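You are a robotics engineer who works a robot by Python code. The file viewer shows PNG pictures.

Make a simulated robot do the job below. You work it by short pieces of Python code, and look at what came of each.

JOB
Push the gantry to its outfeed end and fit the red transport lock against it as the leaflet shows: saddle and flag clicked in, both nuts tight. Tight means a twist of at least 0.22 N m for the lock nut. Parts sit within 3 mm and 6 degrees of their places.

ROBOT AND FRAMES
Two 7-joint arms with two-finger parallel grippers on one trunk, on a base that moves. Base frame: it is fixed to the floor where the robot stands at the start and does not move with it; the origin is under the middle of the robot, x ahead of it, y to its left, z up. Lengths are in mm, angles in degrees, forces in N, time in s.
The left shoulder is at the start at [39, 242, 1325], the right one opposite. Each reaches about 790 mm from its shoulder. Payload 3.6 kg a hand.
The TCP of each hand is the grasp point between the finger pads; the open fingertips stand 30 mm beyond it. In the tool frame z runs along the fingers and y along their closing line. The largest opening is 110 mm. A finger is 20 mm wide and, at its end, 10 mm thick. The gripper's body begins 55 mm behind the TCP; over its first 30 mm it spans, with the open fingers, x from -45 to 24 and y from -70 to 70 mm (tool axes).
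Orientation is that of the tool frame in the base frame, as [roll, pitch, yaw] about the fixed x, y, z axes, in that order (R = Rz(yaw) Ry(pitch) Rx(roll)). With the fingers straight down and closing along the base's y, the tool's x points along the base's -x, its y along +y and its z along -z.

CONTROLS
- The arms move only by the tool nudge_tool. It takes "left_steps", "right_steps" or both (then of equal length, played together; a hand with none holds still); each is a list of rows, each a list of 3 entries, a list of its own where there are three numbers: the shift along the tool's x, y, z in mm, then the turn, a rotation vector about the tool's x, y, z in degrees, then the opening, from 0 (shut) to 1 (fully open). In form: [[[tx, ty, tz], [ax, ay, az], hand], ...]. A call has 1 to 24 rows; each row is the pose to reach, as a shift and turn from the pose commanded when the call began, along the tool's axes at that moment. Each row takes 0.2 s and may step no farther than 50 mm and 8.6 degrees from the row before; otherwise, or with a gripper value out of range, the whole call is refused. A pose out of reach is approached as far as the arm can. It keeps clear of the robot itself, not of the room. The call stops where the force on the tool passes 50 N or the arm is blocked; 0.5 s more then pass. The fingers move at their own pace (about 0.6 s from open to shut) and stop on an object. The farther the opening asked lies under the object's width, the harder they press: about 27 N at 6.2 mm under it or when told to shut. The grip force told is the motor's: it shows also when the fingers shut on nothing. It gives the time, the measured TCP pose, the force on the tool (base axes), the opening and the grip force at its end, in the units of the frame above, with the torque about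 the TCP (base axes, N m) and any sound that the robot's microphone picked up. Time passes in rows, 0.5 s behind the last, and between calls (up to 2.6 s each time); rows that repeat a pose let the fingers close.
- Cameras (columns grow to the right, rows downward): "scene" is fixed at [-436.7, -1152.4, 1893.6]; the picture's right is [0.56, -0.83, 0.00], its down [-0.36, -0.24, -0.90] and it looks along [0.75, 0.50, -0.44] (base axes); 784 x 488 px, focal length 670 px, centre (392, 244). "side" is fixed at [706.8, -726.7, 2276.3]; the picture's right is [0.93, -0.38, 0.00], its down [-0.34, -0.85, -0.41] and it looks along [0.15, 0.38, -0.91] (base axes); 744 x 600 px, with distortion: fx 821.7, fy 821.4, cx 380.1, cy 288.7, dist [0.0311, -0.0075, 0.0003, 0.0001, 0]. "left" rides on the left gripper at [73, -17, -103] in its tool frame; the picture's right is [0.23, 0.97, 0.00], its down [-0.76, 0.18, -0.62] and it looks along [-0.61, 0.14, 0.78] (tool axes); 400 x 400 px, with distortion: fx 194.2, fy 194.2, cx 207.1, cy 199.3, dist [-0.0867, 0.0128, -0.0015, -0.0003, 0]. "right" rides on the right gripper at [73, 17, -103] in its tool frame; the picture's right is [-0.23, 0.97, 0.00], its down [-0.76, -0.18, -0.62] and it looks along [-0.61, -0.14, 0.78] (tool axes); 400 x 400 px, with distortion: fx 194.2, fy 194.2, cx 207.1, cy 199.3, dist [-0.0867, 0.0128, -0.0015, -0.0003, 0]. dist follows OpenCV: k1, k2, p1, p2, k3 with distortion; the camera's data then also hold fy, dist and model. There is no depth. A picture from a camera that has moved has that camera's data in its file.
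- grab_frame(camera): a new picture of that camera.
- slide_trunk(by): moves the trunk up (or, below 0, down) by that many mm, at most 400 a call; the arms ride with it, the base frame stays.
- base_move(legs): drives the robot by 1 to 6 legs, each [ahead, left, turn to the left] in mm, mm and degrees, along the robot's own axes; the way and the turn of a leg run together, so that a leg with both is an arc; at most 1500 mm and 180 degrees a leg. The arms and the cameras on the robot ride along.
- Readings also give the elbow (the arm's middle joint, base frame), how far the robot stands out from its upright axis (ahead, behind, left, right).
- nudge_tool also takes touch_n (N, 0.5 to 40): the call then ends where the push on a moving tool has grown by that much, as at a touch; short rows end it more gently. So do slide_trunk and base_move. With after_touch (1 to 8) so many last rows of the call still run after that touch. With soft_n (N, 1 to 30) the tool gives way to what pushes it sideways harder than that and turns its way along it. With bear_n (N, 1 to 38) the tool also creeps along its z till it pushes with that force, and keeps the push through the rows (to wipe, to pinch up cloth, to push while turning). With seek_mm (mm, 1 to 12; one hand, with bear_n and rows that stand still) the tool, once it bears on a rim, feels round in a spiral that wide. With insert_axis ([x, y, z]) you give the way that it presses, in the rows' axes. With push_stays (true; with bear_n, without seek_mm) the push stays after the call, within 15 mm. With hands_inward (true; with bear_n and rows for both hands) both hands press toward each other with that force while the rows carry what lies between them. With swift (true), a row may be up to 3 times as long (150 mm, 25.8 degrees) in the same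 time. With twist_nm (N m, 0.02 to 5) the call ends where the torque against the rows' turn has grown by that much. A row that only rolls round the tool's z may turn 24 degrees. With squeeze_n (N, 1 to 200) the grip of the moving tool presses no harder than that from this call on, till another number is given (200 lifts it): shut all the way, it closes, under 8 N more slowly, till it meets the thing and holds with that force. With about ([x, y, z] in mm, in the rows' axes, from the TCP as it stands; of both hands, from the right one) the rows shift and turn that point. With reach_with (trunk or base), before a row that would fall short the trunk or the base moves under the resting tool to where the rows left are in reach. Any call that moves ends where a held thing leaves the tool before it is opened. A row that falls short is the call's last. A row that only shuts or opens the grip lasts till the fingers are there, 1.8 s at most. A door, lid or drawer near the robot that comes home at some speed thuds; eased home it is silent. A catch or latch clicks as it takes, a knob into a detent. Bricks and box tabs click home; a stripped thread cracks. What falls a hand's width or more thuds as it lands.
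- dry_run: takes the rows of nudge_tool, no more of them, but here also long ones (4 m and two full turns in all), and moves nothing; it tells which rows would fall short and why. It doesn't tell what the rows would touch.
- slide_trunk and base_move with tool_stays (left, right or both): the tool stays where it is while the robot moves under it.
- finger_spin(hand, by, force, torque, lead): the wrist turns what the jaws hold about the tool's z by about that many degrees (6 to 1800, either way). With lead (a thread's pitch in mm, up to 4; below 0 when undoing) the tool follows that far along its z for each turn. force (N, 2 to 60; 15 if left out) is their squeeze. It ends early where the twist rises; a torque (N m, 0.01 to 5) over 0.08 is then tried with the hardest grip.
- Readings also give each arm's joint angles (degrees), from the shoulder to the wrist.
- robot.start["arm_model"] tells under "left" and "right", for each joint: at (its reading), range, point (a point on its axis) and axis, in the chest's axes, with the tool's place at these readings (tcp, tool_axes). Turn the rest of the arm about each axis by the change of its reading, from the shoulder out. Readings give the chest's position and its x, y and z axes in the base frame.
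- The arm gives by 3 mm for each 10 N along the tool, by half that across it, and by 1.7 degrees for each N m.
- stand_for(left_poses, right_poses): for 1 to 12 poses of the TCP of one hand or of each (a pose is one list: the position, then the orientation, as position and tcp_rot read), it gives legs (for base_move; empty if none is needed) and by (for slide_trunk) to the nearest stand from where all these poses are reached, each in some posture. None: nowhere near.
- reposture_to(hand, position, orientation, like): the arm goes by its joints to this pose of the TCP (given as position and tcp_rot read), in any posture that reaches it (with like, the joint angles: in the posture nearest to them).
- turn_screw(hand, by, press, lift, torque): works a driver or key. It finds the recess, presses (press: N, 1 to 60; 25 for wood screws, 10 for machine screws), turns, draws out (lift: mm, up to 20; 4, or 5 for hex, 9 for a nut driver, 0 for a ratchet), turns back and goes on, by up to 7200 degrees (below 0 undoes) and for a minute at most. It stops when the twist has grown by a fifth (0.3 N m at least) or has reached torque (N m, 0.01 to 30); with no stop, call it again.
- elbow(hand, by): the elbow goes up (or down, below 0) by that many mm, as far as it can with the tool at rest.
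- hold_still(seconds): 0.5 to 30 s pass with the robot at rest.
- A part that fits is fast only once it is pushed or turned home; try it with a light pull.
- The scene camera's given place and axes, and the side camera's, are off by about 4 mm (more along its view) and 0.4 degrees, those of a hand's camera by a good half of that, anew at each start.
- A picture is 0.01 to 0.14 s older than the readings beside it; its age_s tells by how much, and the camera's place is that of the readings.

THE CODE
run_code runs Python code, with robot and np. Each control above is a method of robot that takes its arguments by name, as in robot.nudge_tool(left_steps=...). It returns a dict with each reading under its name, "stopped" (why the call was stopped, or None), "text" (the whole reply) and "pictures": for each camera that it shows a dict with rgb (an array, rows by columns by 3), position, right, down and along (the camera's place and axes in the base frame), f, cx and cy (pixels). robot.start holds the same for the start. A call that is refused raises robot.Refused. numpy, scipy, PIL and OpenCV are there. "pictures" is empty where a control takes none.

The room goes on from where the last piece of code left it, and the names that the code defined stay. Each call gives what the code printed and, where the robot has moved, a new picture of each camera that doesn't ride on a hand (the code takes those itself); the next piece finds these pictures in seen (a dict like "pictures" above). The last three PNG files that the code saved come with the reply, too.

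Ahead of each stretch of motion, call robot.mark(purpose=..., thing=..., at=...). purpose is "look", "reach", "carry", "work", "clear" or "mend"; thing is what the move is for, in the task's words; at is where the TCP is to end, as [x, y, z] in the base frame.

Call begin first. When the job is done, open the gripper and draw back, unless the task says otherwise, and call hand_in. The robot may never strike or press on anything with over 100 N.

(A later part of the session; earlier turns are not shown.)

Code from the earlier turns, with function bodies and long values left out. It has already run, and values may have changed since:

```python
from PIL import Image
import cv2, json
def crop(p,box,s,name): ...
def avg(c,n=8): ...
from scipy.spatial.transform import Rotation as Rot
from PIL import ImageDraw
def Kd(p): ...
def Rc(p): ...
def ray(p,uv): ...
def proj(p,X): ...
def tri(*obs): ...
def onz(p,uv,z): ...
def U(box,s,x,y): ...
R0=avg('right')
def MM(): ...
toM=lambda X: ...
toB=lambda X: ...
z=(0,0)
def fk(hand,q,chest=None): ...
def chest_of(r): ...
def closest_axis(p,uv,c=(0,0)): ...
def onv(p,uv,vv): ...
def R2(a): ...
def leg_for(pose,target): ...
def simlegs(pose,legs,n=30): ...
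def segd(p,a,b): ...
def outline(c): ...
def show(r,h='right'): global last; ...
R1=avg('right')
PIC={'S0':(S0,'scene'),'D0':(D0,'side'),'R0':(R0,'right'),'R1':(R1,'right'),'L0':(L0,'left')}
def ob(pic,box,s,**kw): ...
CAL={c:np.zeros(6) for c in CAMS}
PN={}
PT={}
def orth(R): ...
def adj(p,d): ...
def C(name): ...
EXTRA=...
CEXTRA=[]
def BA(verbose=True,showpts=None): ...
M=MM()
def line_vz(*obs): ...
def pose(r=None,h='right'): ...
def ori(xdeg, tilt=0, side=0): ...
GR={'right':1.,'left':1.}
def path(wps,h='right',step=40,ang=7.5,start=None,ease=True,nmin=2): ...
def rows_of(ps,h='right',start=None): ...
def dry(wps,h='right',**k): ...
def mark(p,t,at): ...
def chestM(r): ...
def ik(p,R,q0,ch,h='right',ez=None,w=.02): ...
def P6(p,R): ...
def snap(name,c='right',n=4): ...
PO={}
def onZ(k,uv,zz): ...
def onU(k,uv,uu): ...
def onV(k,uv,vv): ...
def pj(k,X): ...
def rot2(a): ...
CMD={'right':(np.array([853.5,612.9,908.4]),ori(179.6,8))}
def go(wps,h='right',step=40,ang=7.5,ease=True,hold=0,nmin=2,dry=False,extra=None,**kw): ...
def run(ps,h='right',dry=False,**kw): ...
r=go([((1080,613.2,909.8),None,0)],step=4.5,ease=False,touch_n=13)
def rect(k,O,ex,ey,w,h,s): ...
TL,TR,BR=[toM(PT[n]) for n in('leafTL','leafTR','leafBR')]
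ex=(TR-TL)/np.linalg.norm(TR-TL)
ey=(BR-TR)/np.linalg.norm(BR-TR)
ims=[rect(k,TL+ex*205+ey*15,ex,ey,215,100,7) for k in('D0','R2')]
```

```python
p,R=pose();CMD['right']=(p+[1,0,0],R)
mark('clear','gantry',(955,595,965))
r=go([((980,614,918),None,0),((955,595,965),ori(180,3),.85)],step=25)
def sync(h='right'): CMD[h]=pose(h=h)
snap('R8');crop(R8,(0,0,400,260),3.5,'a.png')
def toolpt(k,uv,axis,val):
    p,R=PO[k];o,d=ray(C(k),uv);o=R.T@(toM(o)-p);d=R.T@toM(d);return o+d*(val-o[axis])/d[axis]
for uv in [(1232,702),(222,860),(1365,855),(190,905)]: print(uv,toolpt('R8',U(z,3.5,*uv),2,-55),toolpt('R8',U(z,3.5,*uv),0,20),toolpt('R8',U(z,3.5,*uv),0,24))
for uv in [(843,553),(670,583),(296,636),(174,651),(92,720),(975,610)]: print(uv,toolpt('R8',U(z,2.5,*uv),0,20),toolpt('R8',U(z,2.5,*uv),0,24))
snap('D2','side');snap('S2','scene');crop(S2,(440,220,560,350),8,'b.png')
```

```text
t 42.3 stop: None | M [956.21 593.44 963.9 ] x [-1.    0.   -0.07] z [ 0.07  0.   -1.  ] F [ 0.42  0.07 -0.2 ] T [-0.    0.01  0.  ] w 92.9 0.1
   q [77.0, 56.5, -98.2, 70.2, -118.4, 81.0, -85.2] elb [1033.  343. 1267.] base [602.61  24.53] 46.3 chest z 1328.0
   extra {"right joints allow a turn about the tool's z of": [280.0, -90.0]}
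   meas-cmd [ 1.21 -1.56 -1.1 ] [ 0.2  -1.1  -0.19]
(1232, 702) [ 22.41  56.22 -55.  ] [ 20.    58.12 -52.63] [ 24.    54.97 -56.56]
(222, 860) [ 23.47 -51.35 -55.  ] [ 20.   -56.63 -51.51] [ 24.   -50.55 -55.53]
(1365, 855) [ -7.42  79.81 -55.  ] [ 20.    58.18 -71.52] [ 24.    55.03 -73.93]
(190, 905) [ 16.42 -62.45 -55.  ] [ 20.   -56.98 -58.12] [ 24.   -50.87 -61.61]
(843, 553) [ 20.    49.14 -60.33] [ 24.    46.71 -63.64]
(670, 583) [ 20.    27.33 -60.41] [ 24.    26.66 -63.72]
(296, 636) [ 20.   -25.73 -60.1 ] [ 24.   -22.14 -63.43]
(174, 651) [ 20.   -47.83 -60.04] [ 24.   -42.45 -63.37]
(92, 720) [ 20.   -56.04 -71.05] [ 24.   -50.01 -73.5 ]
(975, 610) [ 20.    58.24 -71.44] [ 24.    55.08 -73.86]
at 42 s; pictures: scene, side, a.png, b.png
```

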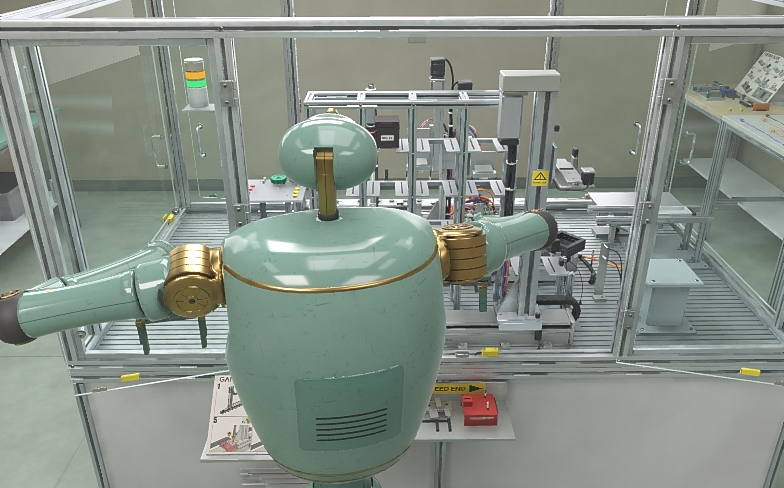

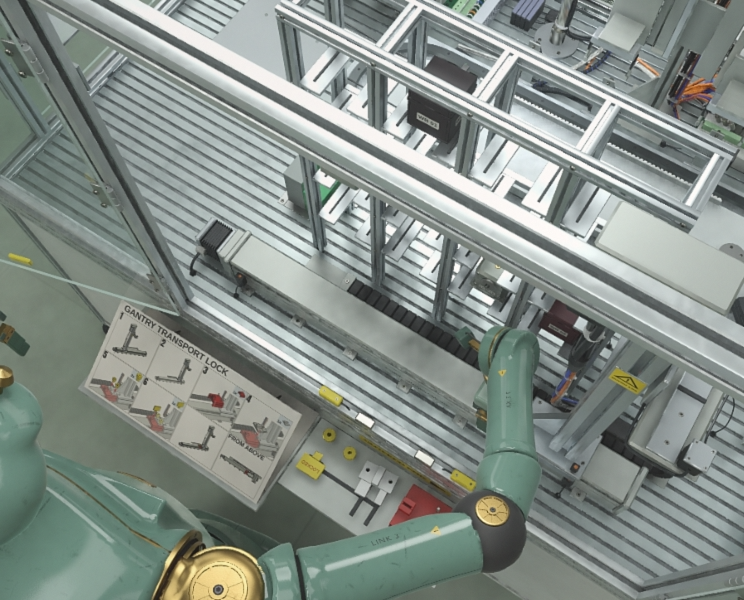

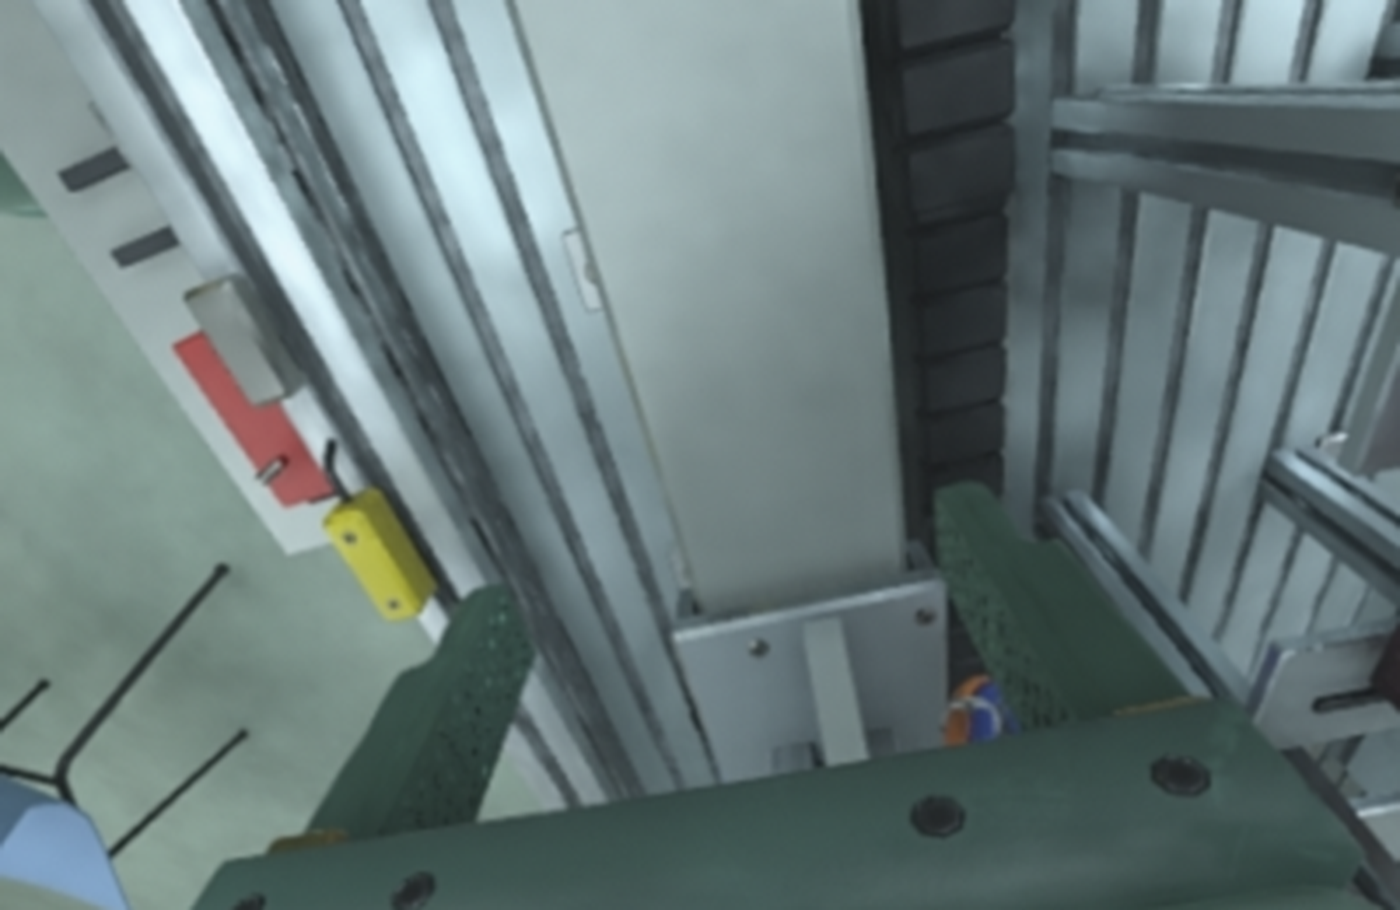

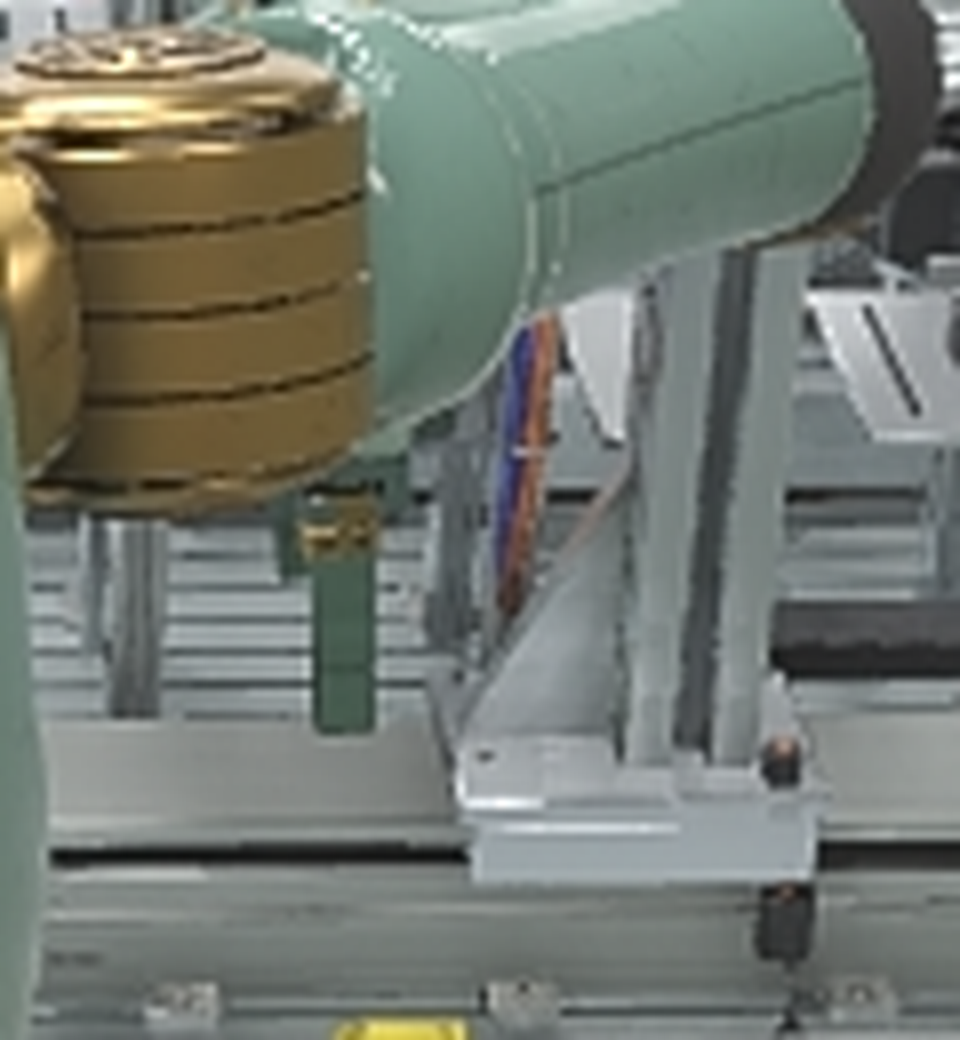

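```python
sync()
mark('reach','saddle',(941,395,740))
r=go([((948,480,950),ori(180,1),.87),((942,372,905),ori(180,0),.87),((941,372,850),ori(180,0),.87)],step=40)
snap('R9');crop(R9,(0,0,400,260),3.5,'a.png');crop(R8,(40,80,140,190),10,'b.png');crop(R8,(180,140,300,230),10,'c.png')
```

```text
t 44.7 stop: None | M [940.1  371.79 846.2 ] x [-1. -0. -0.] z [ 0.  0. -1.] F [ 0.02 -0.14  0.2 ] T [0.   0.02 0.04] w 96.0 0.0
   q [53.3, 73.3, -103.6, 106.9, -138.4, 54.2, -43.4] elb [1098.  252. 1242.] base [602.61  24.53] 46.3 chest z 1328.0
   extra {"right joints allow a turn about the tool's z of": [230.0, -140.0]}
   meas-cmd [-0.9  -0.21 -3.8 ] [ 0.2 -0.2  0. ]
at 45 s; pictures: scene, side, a.png, b.png, c.png
```

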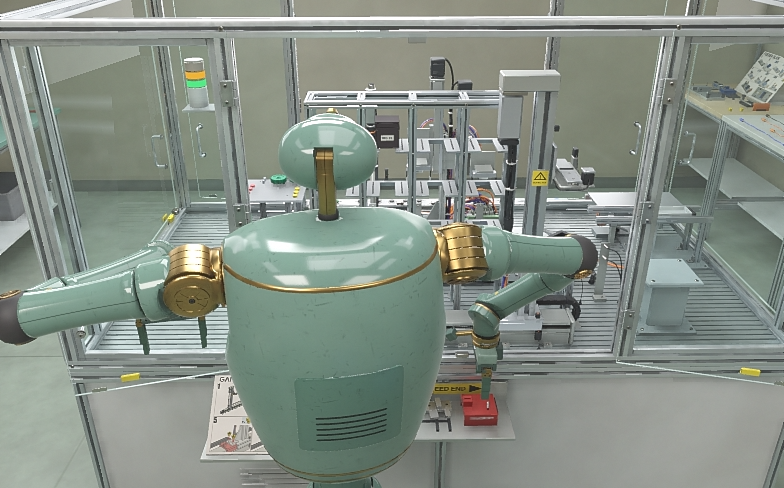

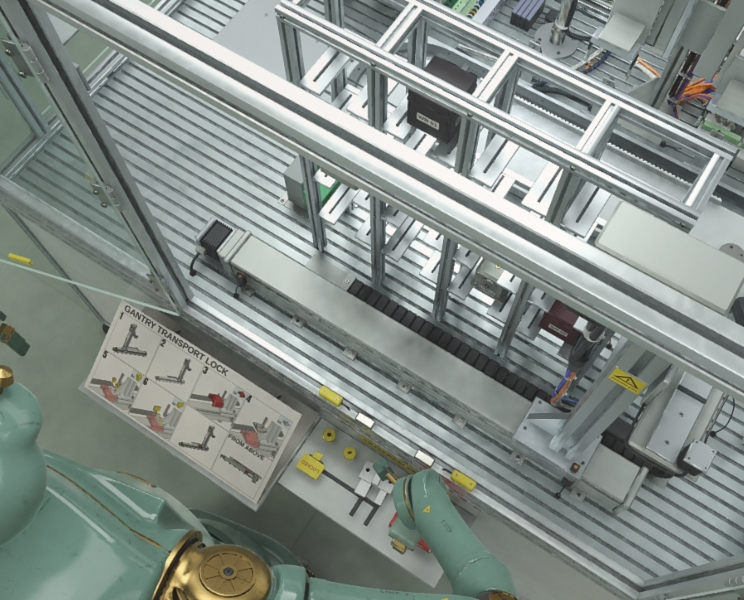

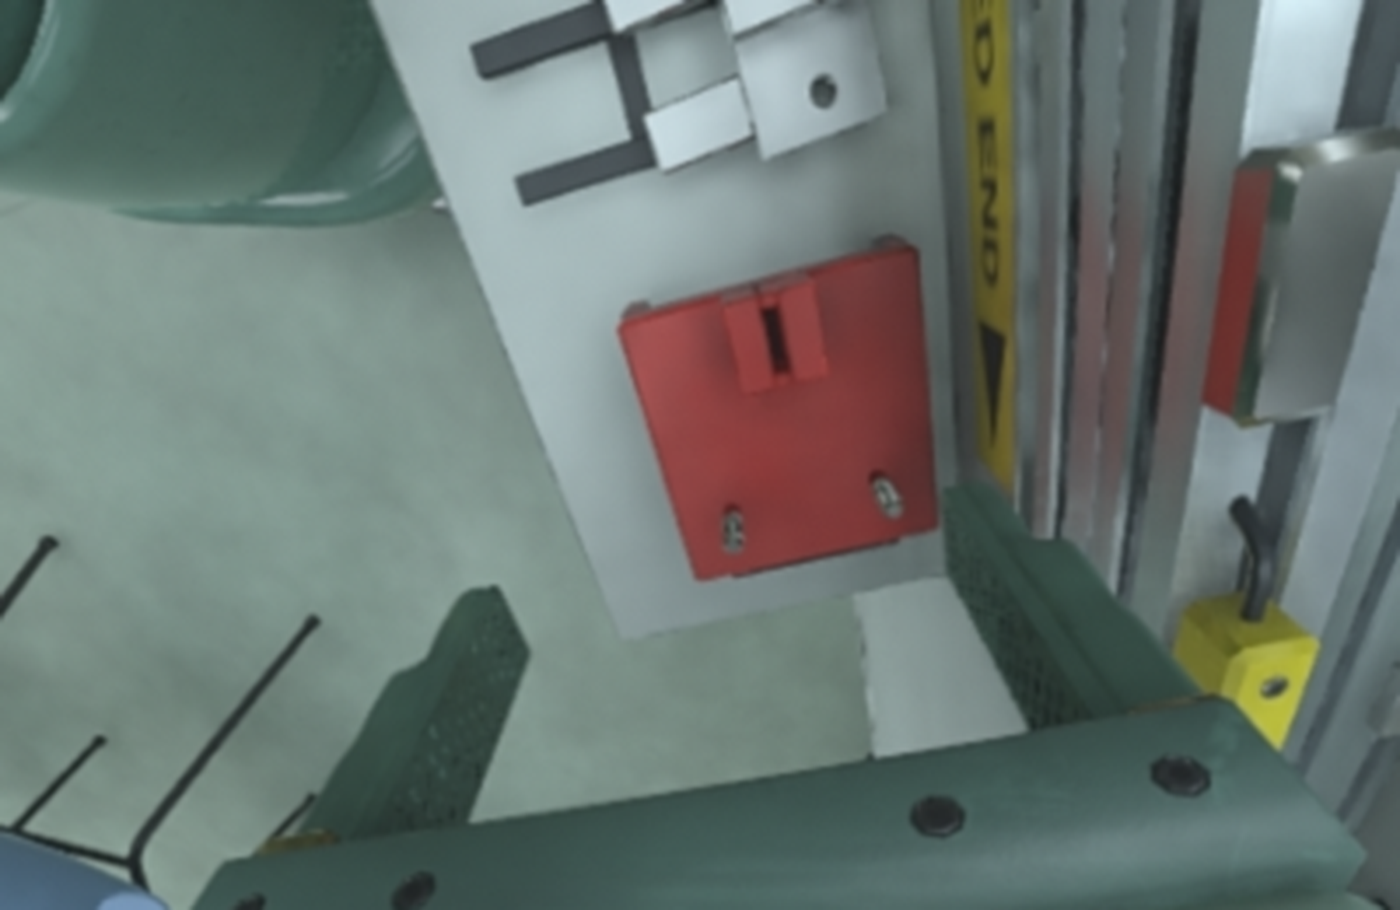

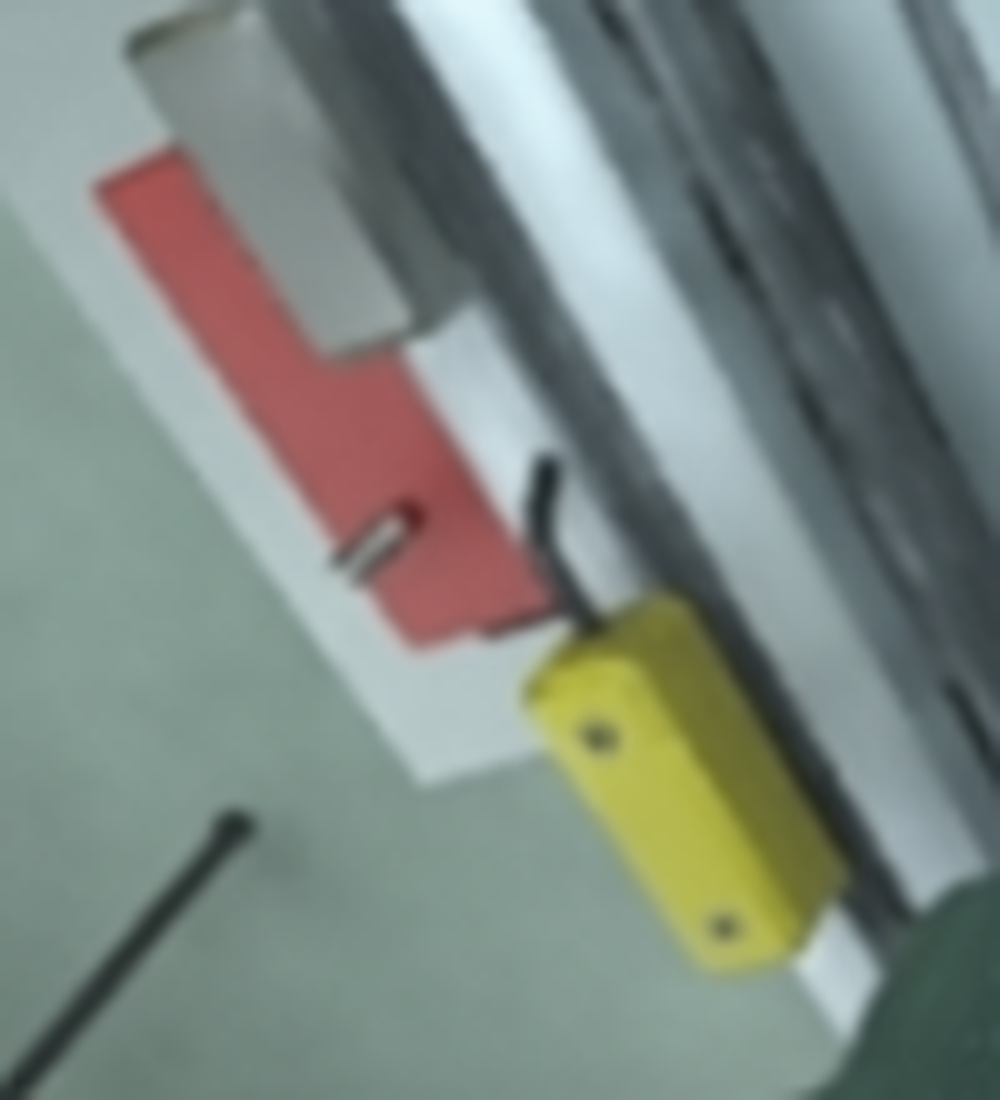

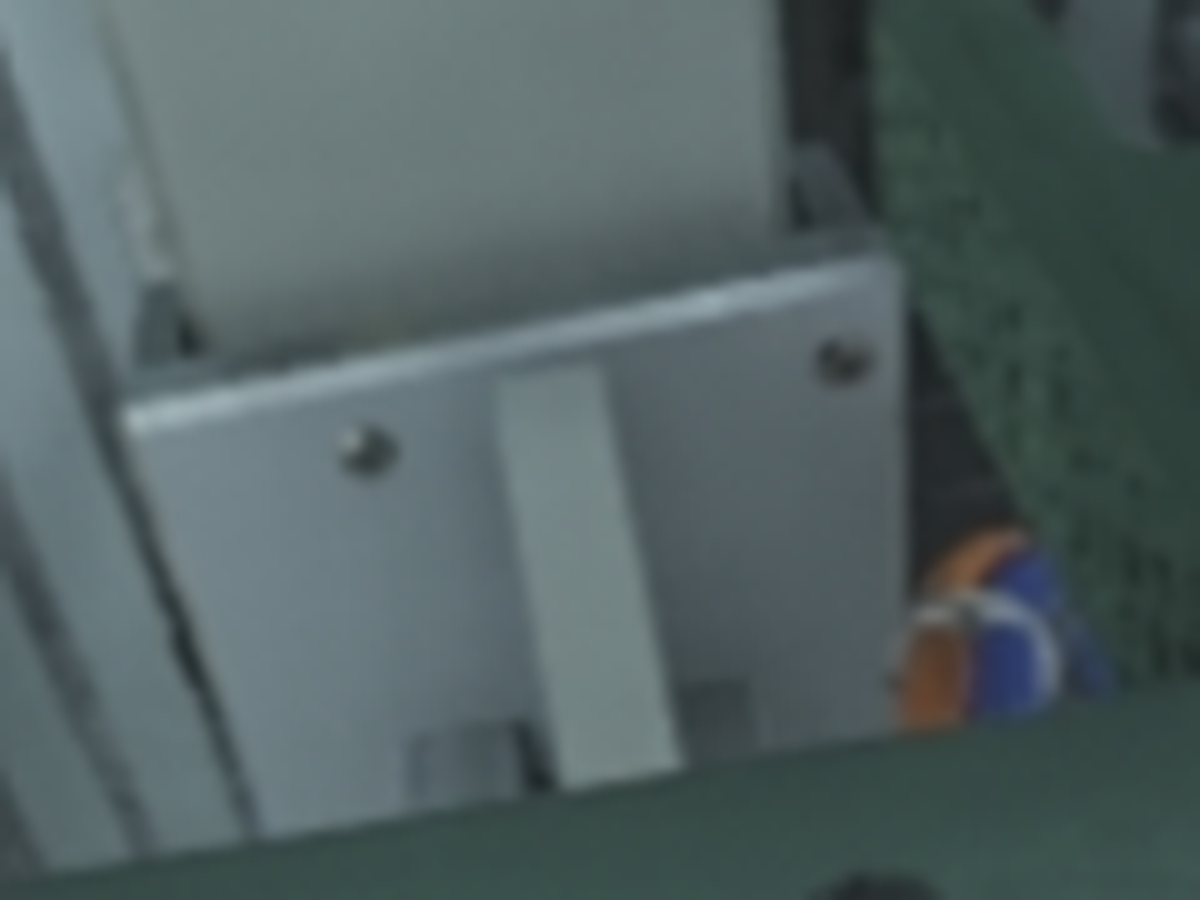

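```python
snap('D3','side')
crop(R9,(165,55,285,180),9,'a.png');crop(D3,(490,330,650,490),7,'b.png');crop(R7,(140,140,290,220),9,'c.png')
```

```text
at 45 s; pictures: a.png, b.png, c.png
```

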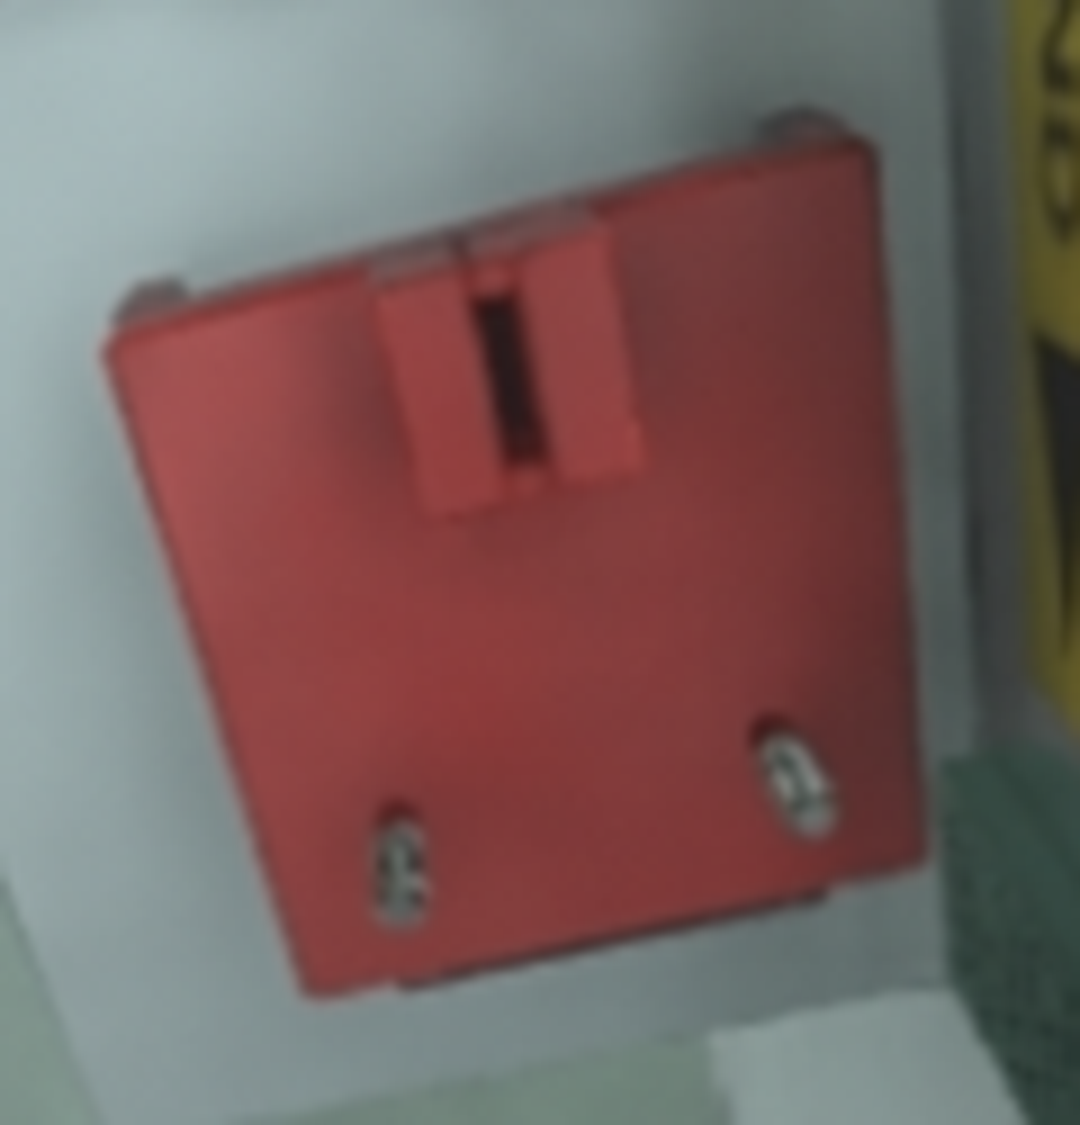

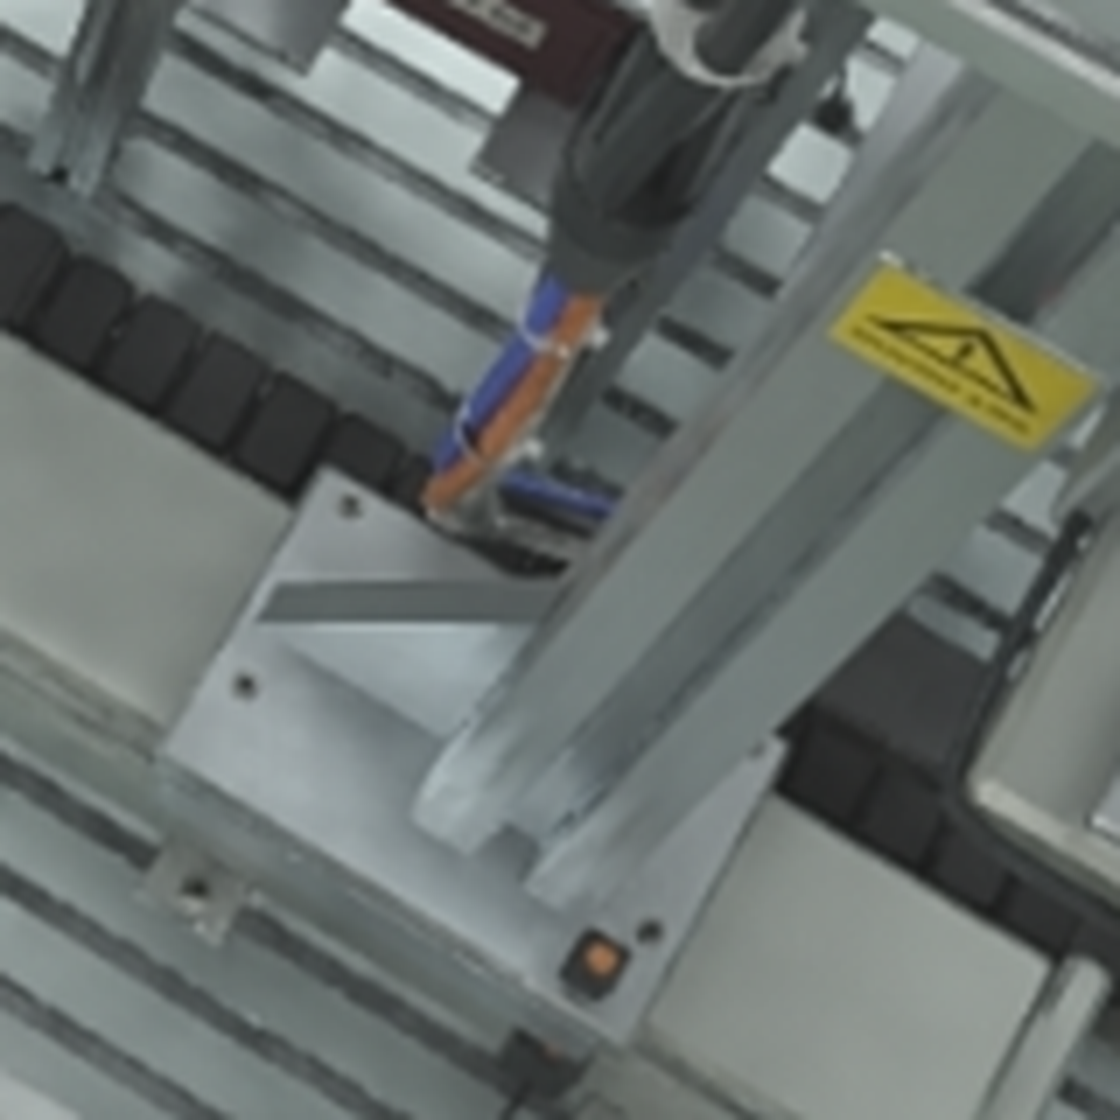

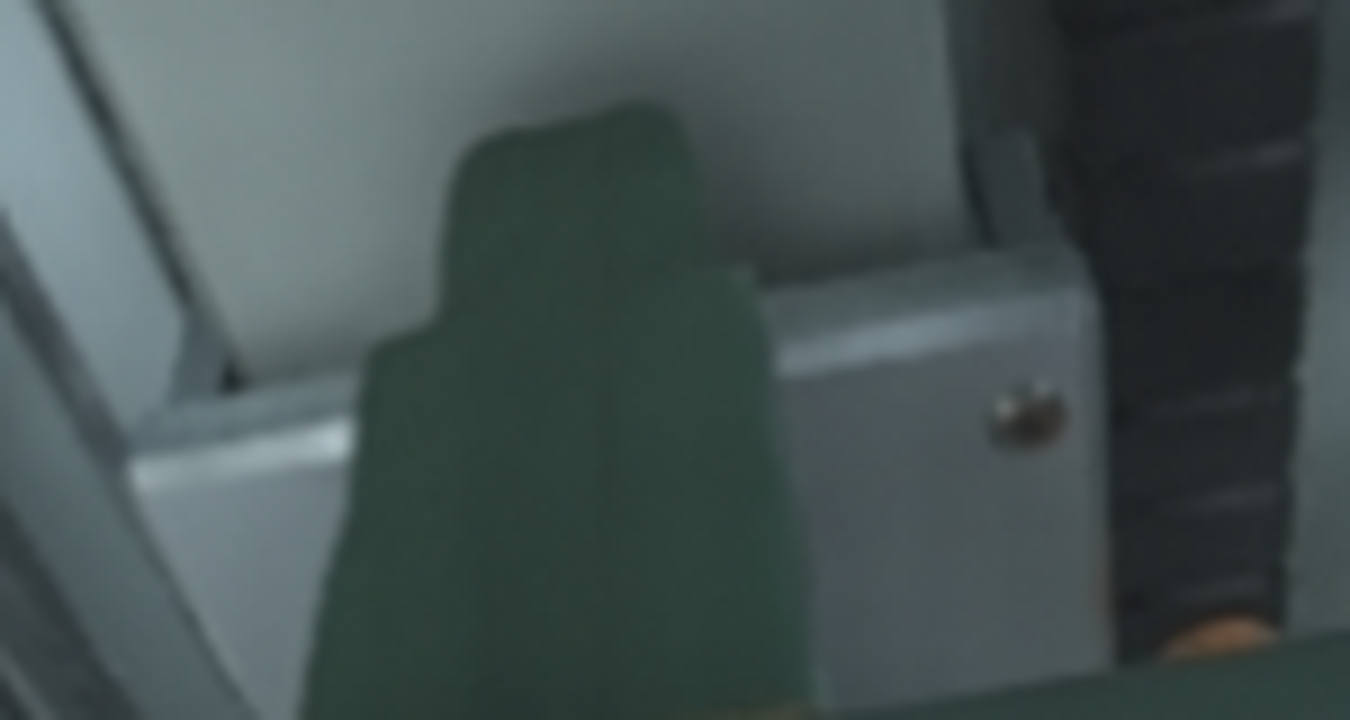

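```python
ob('R9',(165,55),9,slot=(510,378),sadNL=(101,354,.6),sadNR=(304,1001,.6),sadFR=(933,866,.6),sadFL=(877,143,.6),studnear=(401,903,.6),studfar=(812,815,.6))
ob('R9',(0,0),3.5,holeR=(823,91),trayNR=(622,640,.7),yelRa=(1273,686))
ob('R8',(40,80),10,yelRa=(598,736),yelRb=(724,927),sadNL=(92,190,.7),sadNR=(412,657,.7),trayNR=(422,785,.7),studnear=(346,570,.8))
ob('R7',(0,0),3.5,yelRa=(117,537),yelRb=(195,623))
ob('R8',(180,140),10,csN=(366,450),csF=(843,359),gusN=(496,378,.6),gusF=(601,360,.6))
ob('R7',(140,140),9,csF=(1028,415))
ob('D3',(490,330),7,csN=(245,685),csF=(349,504),gusN=(255,623,.6),gusF=(279,583,.6),foot5=(197,887),sens2=(601,957),tie=(478,432,1),cabtop=(573,288,1))
ob('S2',(440,220),8,csN=(487,754),csF=(458,677),sens2=(783,746),sensR=(787,890),tie=(524,450,1))
ob('R3',(0,0),3.5,csF0=(868,598),chs=(932,513));ob('R4',(0,0),3.5,csF0=(893,670),chs=(958,571));ob('R5',(0,0),3.5,chs=(958,446))
def centroid(p,uv,rad,dark=True):
    g=p['rgb'].astype(float).mean(2);x0,y0=uv
    for it in range(4):
        ys,xs=np.mgrid[0:g.shape[0],0:g.shape[1]];d=np.hypot(xs-x0,ys-y0);m=d<rad;bg=np.median(g[(d>=rad)&(d<rad+1.5)])
        w=(bg-g) if dark else (g-bg);top=np.percentile(w[m],70);w=np.clip((w-.25*top)/(.4*top),0,1)*m
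        x0,y0=(w*xs).sum()/w.sum(),(w*ys).sum()/w.sum()
    return np.array([x0,y0])
SC=[np.mean([centroid(p,U(z,2.5,*uv),rd) for p in(R1,R2,R8,R9)],0) for uv,rd in [((843,553),11),((670,583),10),((296,636),9),((174,651),8)]];print(SC)
def mount_nom():
    A=[]
    for k in PO:
        if PIC[k][1]=='right':
            p,R=PO[k];q=PIC[k][0];A.append(np.c_[R.T@(toM(q['position'])-p),R.T@M.T@Rc(q).T])
    print('mount spread',np.std(A,0)[:,0]);A=np.mean(A,0);q=dict(R1);q['position']=A[:,0];q['right'],q['down'],q['along']=orth(A[:,1:].T);return q
MN=mount_nom();print(MN['position'])
def screwres(cal):
    q=adj(MN,cal['right']);rs=[ray(q,uv) for uv in SC]
    def at(x): return np.array([o+d*(x-o[0])/d[0] for o,d in rs])
    a,b=at(15)[:,1].sum(),at(25)[:,1].sum();x=15+10*a/(a-b);Q=at(x)
    return np.r_[(Q[:,2]-Q[:,2].mean())/.1,(Q[0,1]+Q[3,1])/.15,(Q[1,1]+Q[2,1])/.15]
CEXTRA[:]=[screwres]
EXTRA.append(lambda P:[(P['csN'][2]-P['csF'][2])/.1,(P['csF0'][2]-P['csF'][2])/.1,(P['carscrew'][2]-P['csN'][2])/.1,(P['gusN'][2]-P['gusF'][2])/.1,(P['gusN'][2]-P['csN'][2]+.5)/.7,(P['studnear'][2]-P['studfar'][2])/.1,(P['yelRa'][2]-P['yelRb'][2])/.1])
BA();print(screwres(CAL));print({k:v.round(2) for k,v in PN.items()})
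for a,b in [('sensL','sensR'),('foot2','foot6'),('csF0','csF'),('carscrew','csN'),('sadNL','sadNR'),('sadFL','sadFR'),('sadNL','sadFL'),('sadNR','sadFR'),('studnear','studfar')]:
    d=toM(PT[b]-PT[a]);print(a,b,np.degrees(np.arctan2(d[1],d[0])),np.linalg.norm(d))
```

```text
[array([336.47, 220.75]), array([267.31, 232.73]), array([117.81, 254.37]), array([ 69.46, 260.42])]
mount spread [0.81 0.38 0.7 ]
[  72.56   17.71 -102.69]
S0 rms 0.36 [('sadNL', [1.4, 0.1])]
D0 rms 0.2 []
R0 rms 0.43 []
R1 rms 0.33 []
L0 rms 0.21 []
R2 rms 0.41 []
R3 rms 0.25 []
R4 rms 0.12 []
R5 rms 0.22 []
R7 rms 0.16 []
R8 rms 0.23 []
S2 rms 0.24 []
R9 rms 0.21 []
D3 rms 0.13 []
scene [ 0.08  0.32  0.22 -0.77 -0.2   1.83] +- [0.11 0.1  0.08 3.16 3.26 2.97]
side [ 0.09 -0.09 -0.08  0.86  0.99  5.25] +- [0.11 0.11 0.09 2.77 2.84 2.78]
right [ 0.27 -0.16  0.01  1.69  2.48  1.97] +- [0.11 0.09 0.05 0.73 1.44 1.76]
left [ 0.01  0.08  0.05 -0.44  0.23 -0.41] +- [0.22 0.22 0.23 1.91 1.83 2.3 ]
carNL [549.46 572.13 881.22] +- [1.5 2.1 4. ]
carscrew [559.69 594.53 887.57] +- [0.9 1.  2.3]
chs [588.34 680.02 824.03] +- [2.2 1.6 3.7]
csF [1017.29  649.49  887.57] +- [0.9 0.8 2.3]
csF0 [561.57 647.48 887.58] +- [1.  1.1 2.3]
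csN [1017.47  595.26  887.57] +- [0.8 0.9 2.3]
flagNL [692.12 348.48 714.86] +- [1.1 1.1 3.2]
flagNR [739.2  348.87 715.2 ] +- [1.1 1.  3.2]
foot1 [432.9  567.15 807.18] +- [1.4 1.2 3.9]
foot2 [552.28 567.87 804.42] +- [1.  1.2 2.6]
foot3 [672.5  567.75 804.4 ] +- [1.  1.  2.6]
foot5 [1033.45  568.2   804.4 ] +- [1.  0.9 2.6]
foot6 [1153.53  567.64  804.43] +- [1.2 1.1 2.6]
gusF [1011.87  622.81  886.72] +- [1.  1.  2.3]
gusN [1011.63  610.99  886.72] +- [1.  1.  2.3]
holeL [810.12 417.25 713.26] +- [0.8 0.8 2.4]
holeR [857.45 421.99 713.26] +- [0.7 0.7 2.4]
leafBR [668.53 256.09 698.64] +- [1.3 1.4 3.4]
leafTL [249.13 415.37 818.48] +- [1.5 1.8 2.5]
leafTR [668.59 417.17 818.48] +- [0.9 0.9 2.5]
nut1 [712.54 431.07 723.71] +- [0.8 0.8 2.4]
nut2 [764.64 423.48 723.71] +- [0.8 0.7 2.4]
sadFL [898.17 439.31 733.14] +- [0.8 0.8 2.4]
sadFR [983.79 440.39 733.14] +- [1.  0.9 2.4]
sadNL [899.32 353.07 733.15] +- [0.7 0.8 2.3]
sadNR [984.45 354.55 733.16] +- [0.8 0.9 2.3]
sens2 [1119.33  579.45  901.42] +- [1.3 1.  2.9]
sensC [662.06 578.82 900.25] +- [1.1 1.  2.6]
sensL [419.02 570.95 846.98] +- [0.9 0.9 2.4]
sensR [1124.33  571.45  846.98] +- [1.1 1.  2.4]
shelfBL [235.53 244.04 693.44] +- [1.2 1.5 2.7]
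shelfBR [673.89 243.06 693.41] +- [1.3 1.3 2.7]
signBR [ 646.85  587.5  1277.18] +- [1.6 1.9 3.2]
signTL [ 611.56  586.98 1317.92] +- [1.6 2.  3.1]
slot [909.16 396.31 752.3 ] +- [0.7 0.7 2.4]
studfar [960.3  421.13 759.07] +- [0.8 0.8 2.4]
studnear [960.65 372.96 759.07] +- [0.7 0.8 2.4]
tie [1032.87  647.53  982.44] +- [2.6 1.9 4.8]
trayNR [1024.54  308.6   696.23] +- [0.9 1.  2.6]
yelRa [959.62 468.82 859.63] +- [0.6 0.7 2.2]
yelRb [987.72 469.16 859.65] +- [0.7 0.7 2.2]
[ 0.23 -0.64  0.28  0.13  0.05 -0.05]
{'R0': array([-0.  ,  0.01,  0.  , -0.06, -0.01,  0.  ]), 'R1': array([ 0.01, -0.  ,  0.01,  0.12,  0.15, -0.14]), 'L0': array([ 0.  ,  0.  ,  0.  , -0.02,  0.01, -0.01]), 'R2': array([ 0.  , -0.03, -0.  ,  0.09,  0.01,  0.07]), 'R3': array([-0.  ,  0.04,  0.01, -0.41,  0.03,  0.09]), 'R4': array([-0.  , -0.  , -0.  ,  0.07, -0.08, -0.  ]), 'R5': array([ 0.  , -0.02, -0.01,  0.31,  0.05, -0.09]), 'R7': array([-0.03,  0.02, -0.02, -0.24, -0.56,  0.02]), 'R8': array([ 0.04, -0.04,  0.  ,  0.32,  0.42,  0.05]), 'R9': array([-0.  ,  0.02, -0.01, -0.15,  0.03,  0.04])}
sensL sensR 0.04121014748687679 705.3159243071146
foot2 foot6 -0.021478248186931434 601.2449101392219
csF0 csF 0.25313444341283003 455.7203447333388
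carscrew csN 0.09155159323640001 457.78239321815215
sadNL sadNR 0.9910394377934453 85.13720289474352
sadFL sadFR 0.7240613429150093 85.63038872853001
sadNL sadFL 90.76930472045589 86.24061244344716
sadNR sadFR 90.43972574054251 85.84493677665932
studnear studfar 90.4172111440545 48.16898598278545
at 45 s; pictures: none, as the robot has not moved
```

```python
for k in PO:
    if PIC[k][1]=='right':
        p,R=PO[k];q=PIC[k][0];print(k,R.T@(toM(q['position'])-p),np.degrees(Rot.from_matrix(orth(R.T@M.T@Rc(q).T@Rc(MN))).as_rotvec()))
def cropm(p,box,s,uvs=(),name=None,gain=1,col=(255,0,0),lines=()):
    a=np.clip(p['rgb'].astype(float)*gain,0,255).astype(np.uint8)
    im=Image.fromarray(a).crop(box);im=im.resize((int(im.width*s),int(im.height*s)),Image.BICUBIC);d=ImageDraw.Draw(im)
    T=lambda uv:((uv[0]+.5-box[0])*s,(uv[1]+.5-box[1])*s)
    for uv in uvs:
        x,y=T(uv);d.line([x-6,y,x+6,y],fill=col);d.line([x,y-6,x,y+6],fill=col)
    for L in lines: d.line([T(uv) for uv in L],fill=col)
    if name: im.save(name)
    return np.array(im)
q=adj(MN,CAL['right']);rowsi=[]
for p,w in[(R0,110.1),(R9,96.)]:
    uv=proj(q,[(x,s*w/2,zz) for x in(-10,10) for s in(-1,1) for zz in(30,0)])
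    rowsi.append(np.hstack([cropm(p,(100,160,165,215),10,uv,gain=1.4),cropm(p,(260,128,325,183),10,uv,gain=1.4)]))
Image.fromarray(np.vstack(rowsi)).save('a.png')
```

```text
R2 [  74.13   17.6  -103.81] [-0.07 -0.2   0.1 ]
R3 [  71.51   18.31 -101.93] [ 0.14 -0.13  0.01]
R4 [  72.26   17.61 -103.41] [ 0.02 -0.02 -0.05]
R5 [  73.03   17.07 -102.98] [-0.05  0.07  0.02]
R6 [  72.27   17.32 -102.91] [-0.07  0.11 -0.02]
R7 [  71.52   17.67 -102.79] [ 0.13  0.04 -0.  ]
R8 [  73.02   18.14 -102.02] [ 0.03  0.08 -0.07]
R9 [  72.73   17.93 -101.69] [-0.13  0.04  0.01]
at 45 s; pictures: a.png
```

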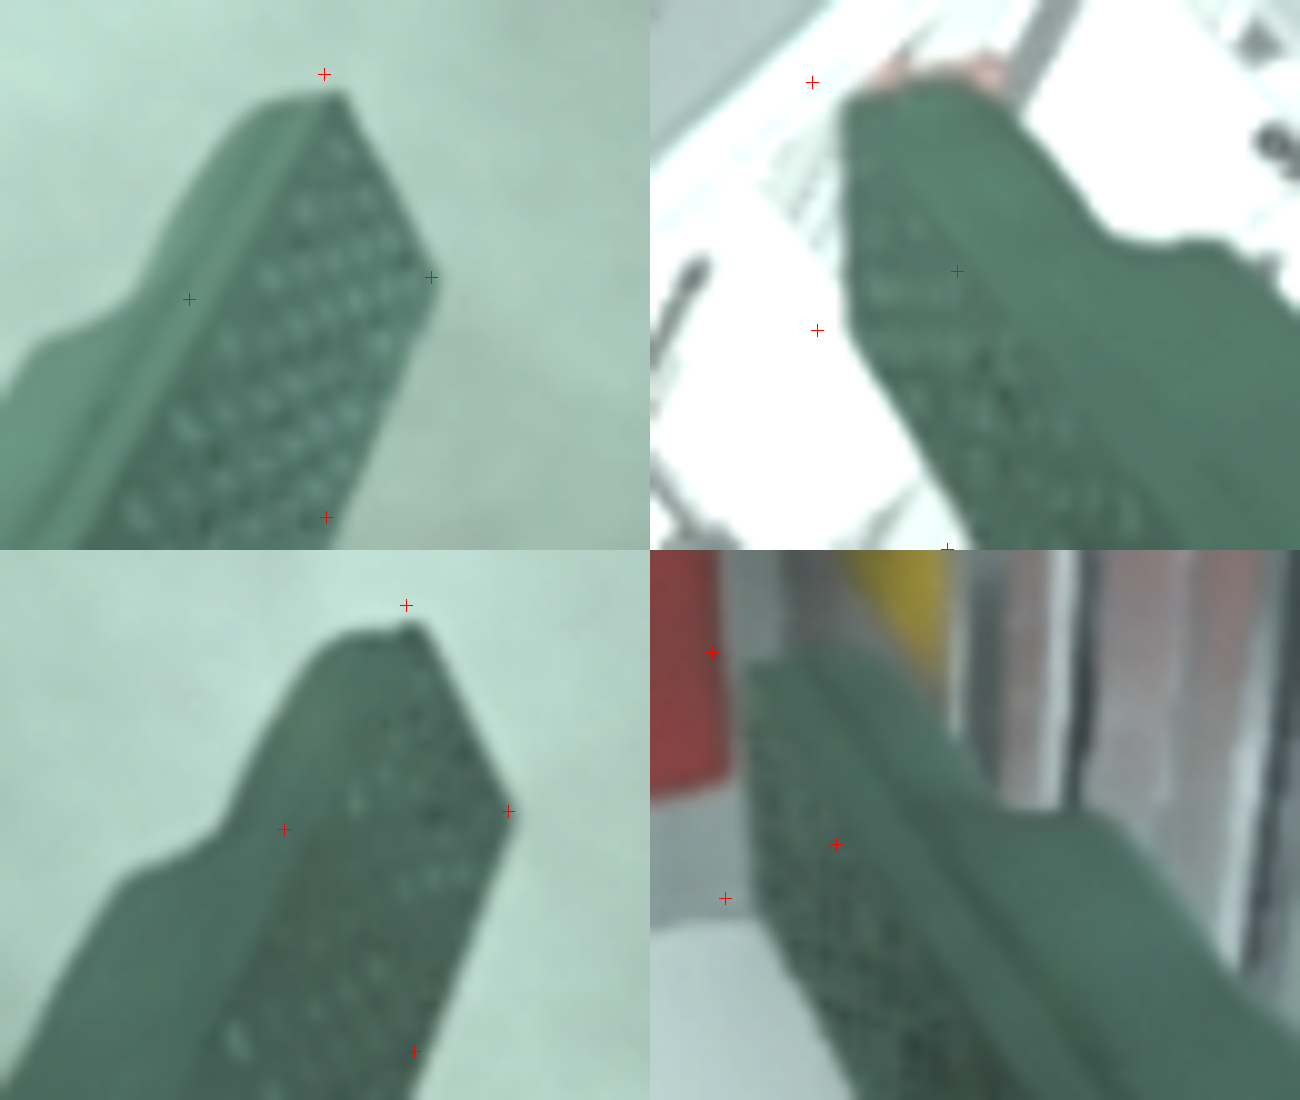

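```python
MN['position']=np.array([73.03,17.07,-103.])
FO=[((1,-1,110.1),U((100,160),10,341,89)),((-1,-1,110.1),U((100,160),10,443,281)),((1,1,110.1),U((260,128),10,838-650,100)),((-1,1,110.1),U((260,128),10,846-650,330)),
    ((1,-1,96),U((100,160),10,421,619-550)),((-1,-1,96),U((100,160),10,521,817-550)),((1,1,96),U((260,128),10,741-650,666-550)),((-1,1,96),U((260,128),10,753-650,902-550))]
def fingres(cal):
    q=adj(MN,cal['right']);return ((proj(q,[(a*9.6,s*w/2,30) for (a,s,w),uv in FO])-np.array([uv for _,uv in FO]))/.6).ravel()
CEXTRA[:]=[screwres,fingres]
import inspect
BA(showpts=['sad','stud','slot','cs','gus','nut','hole','tray','yel','flag']);print(screwres(CAL),fingres(CAL)*.6);print({k:v.round(2) for k,v in PN.items()})
```

```text
S0 rms 0.36 []
D0 rms 0.2 []
R0 rms 0.39 []
R1 rms 0.32 []
L0 rms 0.18 []
R2 rms 0.42 []
R3 rms 0.25 []
R4 rms 0.12 []
R5 rms 0.22 []
R7 rms 0.17 []
R8 rms 0.23 []
S2 rms 0.24 []
R9 rms 0.21 []
D3 rms 0.13 []
scene [ 0.13  0.31  0.2  -0.78  0.13  3.34] +- [0.1  0.1  0.08 3.16 3.25 2.78]
side [ 0.13 -0.08 -0.12  0.98  1.53  7.69] +- [0.11 0.1  0.08 2.77 2.85 1.96]
right [ 0.23 -0.17 -0.    0.85  1.77  3.54] +- [0.1  0.08 0.05 0.3  0.31 0.46]
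left [-0.    0.07  0.04 -0.38  0.15 -0.4 ] +- [0.22 0.21 0.22 1.9  1.82 2.29]
csF [1017.51  648.63  885.91] +- [0.7 0.6 0.9]
csF0 [561.97 646.61 885.91] +- [0.8 0.8 0.9]
csN [1017.67  594.44  885.9 ] +- [0.6 0.7 0.9]
flagNL [692.48 347.97 713.43] +- [1.  1.  2.5]
flagNR [739.53 348.33 713.77] +- [1.  1.  2.4]
gusF [1012.09  621.97  885.05] +- [0.8 0.8 1. ]
gusN [1011.83  610.16  885.06] +- [0.8 0.9 1. ]
holeL [810.4  416.61 711.78] +- [0.7 0.6 1.2]
holeR [857.63 421.31 711.79] +- [0.5 0.5 1.2]
nut1 [712.9  430.49 722.16] +- [0.7 0.6 1.2]
nut2 [764.95 422.88 722.16] +- [0.7 0.6 1.2]
sadFL [898.33 438.62 731.58] +- [0.7 0.6 1.1]
sadFR [983.9  439.68 731.58] +- [0.9 0.7 1.1]
sadNL [899.47 352.45 731.59] +- [0.6 0.6 1.1]
sadNR [984.54 353.91 731.6 ] +- [0.7 0.8 1.1]
slot [909.3  395.65 750.81] +- [0.5 0.5 1.3]
studfar [960.45 420.43 757.47] +- [0.7 0.6 1.2]
studnear [960.78 372.3  757.47] +- [0.6 0.7 1.2]
trayNR [1024.61  307.97  694.63] +- [0.8 1.  1.5]
yelRa [959.82 468.09 857.98] +- [0.4 0.4 0.6]
yelRb [987.86 468.49 858.  ] +- [0.4 0.5 0.6]
[-0.02 -0.71  0.38  0.36  0.02 -0.02] [-0.04 -0.11 -0.01  0.28  0.14 -0.48 -0.37  0.45  0.21 -0.01 -0.03  0.08 -0.17 -0.06 -0.33  0.04]
{'R0': array([ 0.  ,  0.01,  0.  , -0.05, -0.  ,  0.  ]), 'R1': array([-0.02, -0.01, -0.01,  0.23, -0.03, -0.24]), 'L0': array([-0.  ,  0.  ,  0.  , -0.02,  0.01, -0.01]), 'R2': array([ 0.01, -0.03, -0.  ,  0.13,  0.06,  0.08]), 'R3': array([-0.  ,  0.04,  0.01, -0.42,  0.  ,  0.08]), 'R4': array([ 0.  , -0.  , -0.  ,  0.08, -0.05, -0.  ]), 'R5': array([ 0.  , -0.02, -0.01,  0.31,  0.05, -0.09]), 'R7': array([-0.03,  0.02, -0.02, -0.22, -0.61,  0.01]), 'R8': array([ 0.04, -0.05,  0.  ,  0.34,  0.45,  0.07]), 'R9': array([ 0.01,  0.01, -0.01, -0.02,  0.07,  0.03])}
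at 45 s; pictures: none, as the robot has not moved
```

```python
def top(k,u0,u1,v0,v1,zz,s=8,grid=10,gain=1.):
    a=rect(k,(u0,v1,zz),(1,0,0),(0,-1,0),u1-u0,v1-v0,s);a=np.clip(a*gain,0,255).astype(np.uint8);im=Image.fromarray(a);d=ImageDraw.Draw(im)
    us=np.arange(np.ceil(u0/grid)*grid,u1,grid);vs=np.arange(np.ceil(v0/grid)*grid,v1,grid)
    for uu in us:
        d.text(((uu-u0)*s+2,2),str(int(uu)),fill=(0,255,255))
        for vv in vs:
            x,y=(uu-u0)*s,(v1-vv)*s;d.line([x-3,y,x+3,y],fill=(0,255,255));d.line([x,y-3,x,y+3],fill=(0,255,255))
    for vv in vs: d.text((2,(v1-vv)*s+2),str(int(vv)),fill=(0,255,255))
    return np.array(im)
def sv(a,n): Image.fromarray(a).save(n)
sv(top('R9',885,1005,340,470,731.6,8,gain=1.3),'a.png')
sv(np.hstack([top(k,965,1045,560,665,872,8,gain=1.3) for k in('R7','R8')]),'b.png')
sv(np.hstack([top(k,985,1065,560,665,885,8,gain=1.3) for k in('R7','R8')]),'c.png')
print('rail near top',line_vz(('R1',U((160,160),10,1000,413)),('R2',U(z,3.5,1122,300)),('R3',U(z,3.5,468,300))))
print('rail far top',line_vz(('R1',U((0,0),3.5,400,792)),('R2',U(z,3.5,1305,300)),('R3',U(z,3.5,805,300))))
print('tray back',onZ('R9',U((165,55),9,942,50),694.6),onZ('R9',U((165,55),9,975,700),694.6),onZ('D0',U((280,410),6,1172,642),694.6))
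print('frame front top edge',line_vz(('R2',U(z,3.5,750,330)),('R1',U(z,3.5,800,484)),('R9',U(z,3.5,1253,50))))
print('backplate top',line_vz(('R1',U((10,30),8,700,795)),('R9',U(z,3.5,1030,100)),('S0',U((370,370),8,400,102))))
X,e=tri((C('R9'),U(z,3.5,1238,426)),(C('R8'),U((40,80),10,325,362)));print('magnet top front',toM(X),e)
X,e=tri((C('R9'),U(z,3.5,1272,165)),(C('R8'),U((40,80),10,124,45)));print('magnet top front',toM(X),e,onU('R9',U(z,3.5,1236,168),toM(X)[0]))
```

```text
rail near top (array([576.76, 873.33]), [0.6, 0.67, 0.11])
rail far top (array([641.46, 875.94]), [0.67, 0.75, 0.1])
tray back [894.48 455.92 694.6 ] [978.01 456.35 694.6 ] [1023.78  455.5   694.6 ]
frame front top edge (array([456.95, 839.62]), [0.12, 0.28, 0.17])
backplate top (array([461.02, 753.17]), [0.19, 0.21, 0.02])
magnet top front [915.02 457.65 848.09] [0.12, 0.12]
magnet top front [882.09 456.8  846.73] [0.31, 0.31] [882.09 452.91 845.57]
at 45 s; pictures: a.png, b.png, c.png
```

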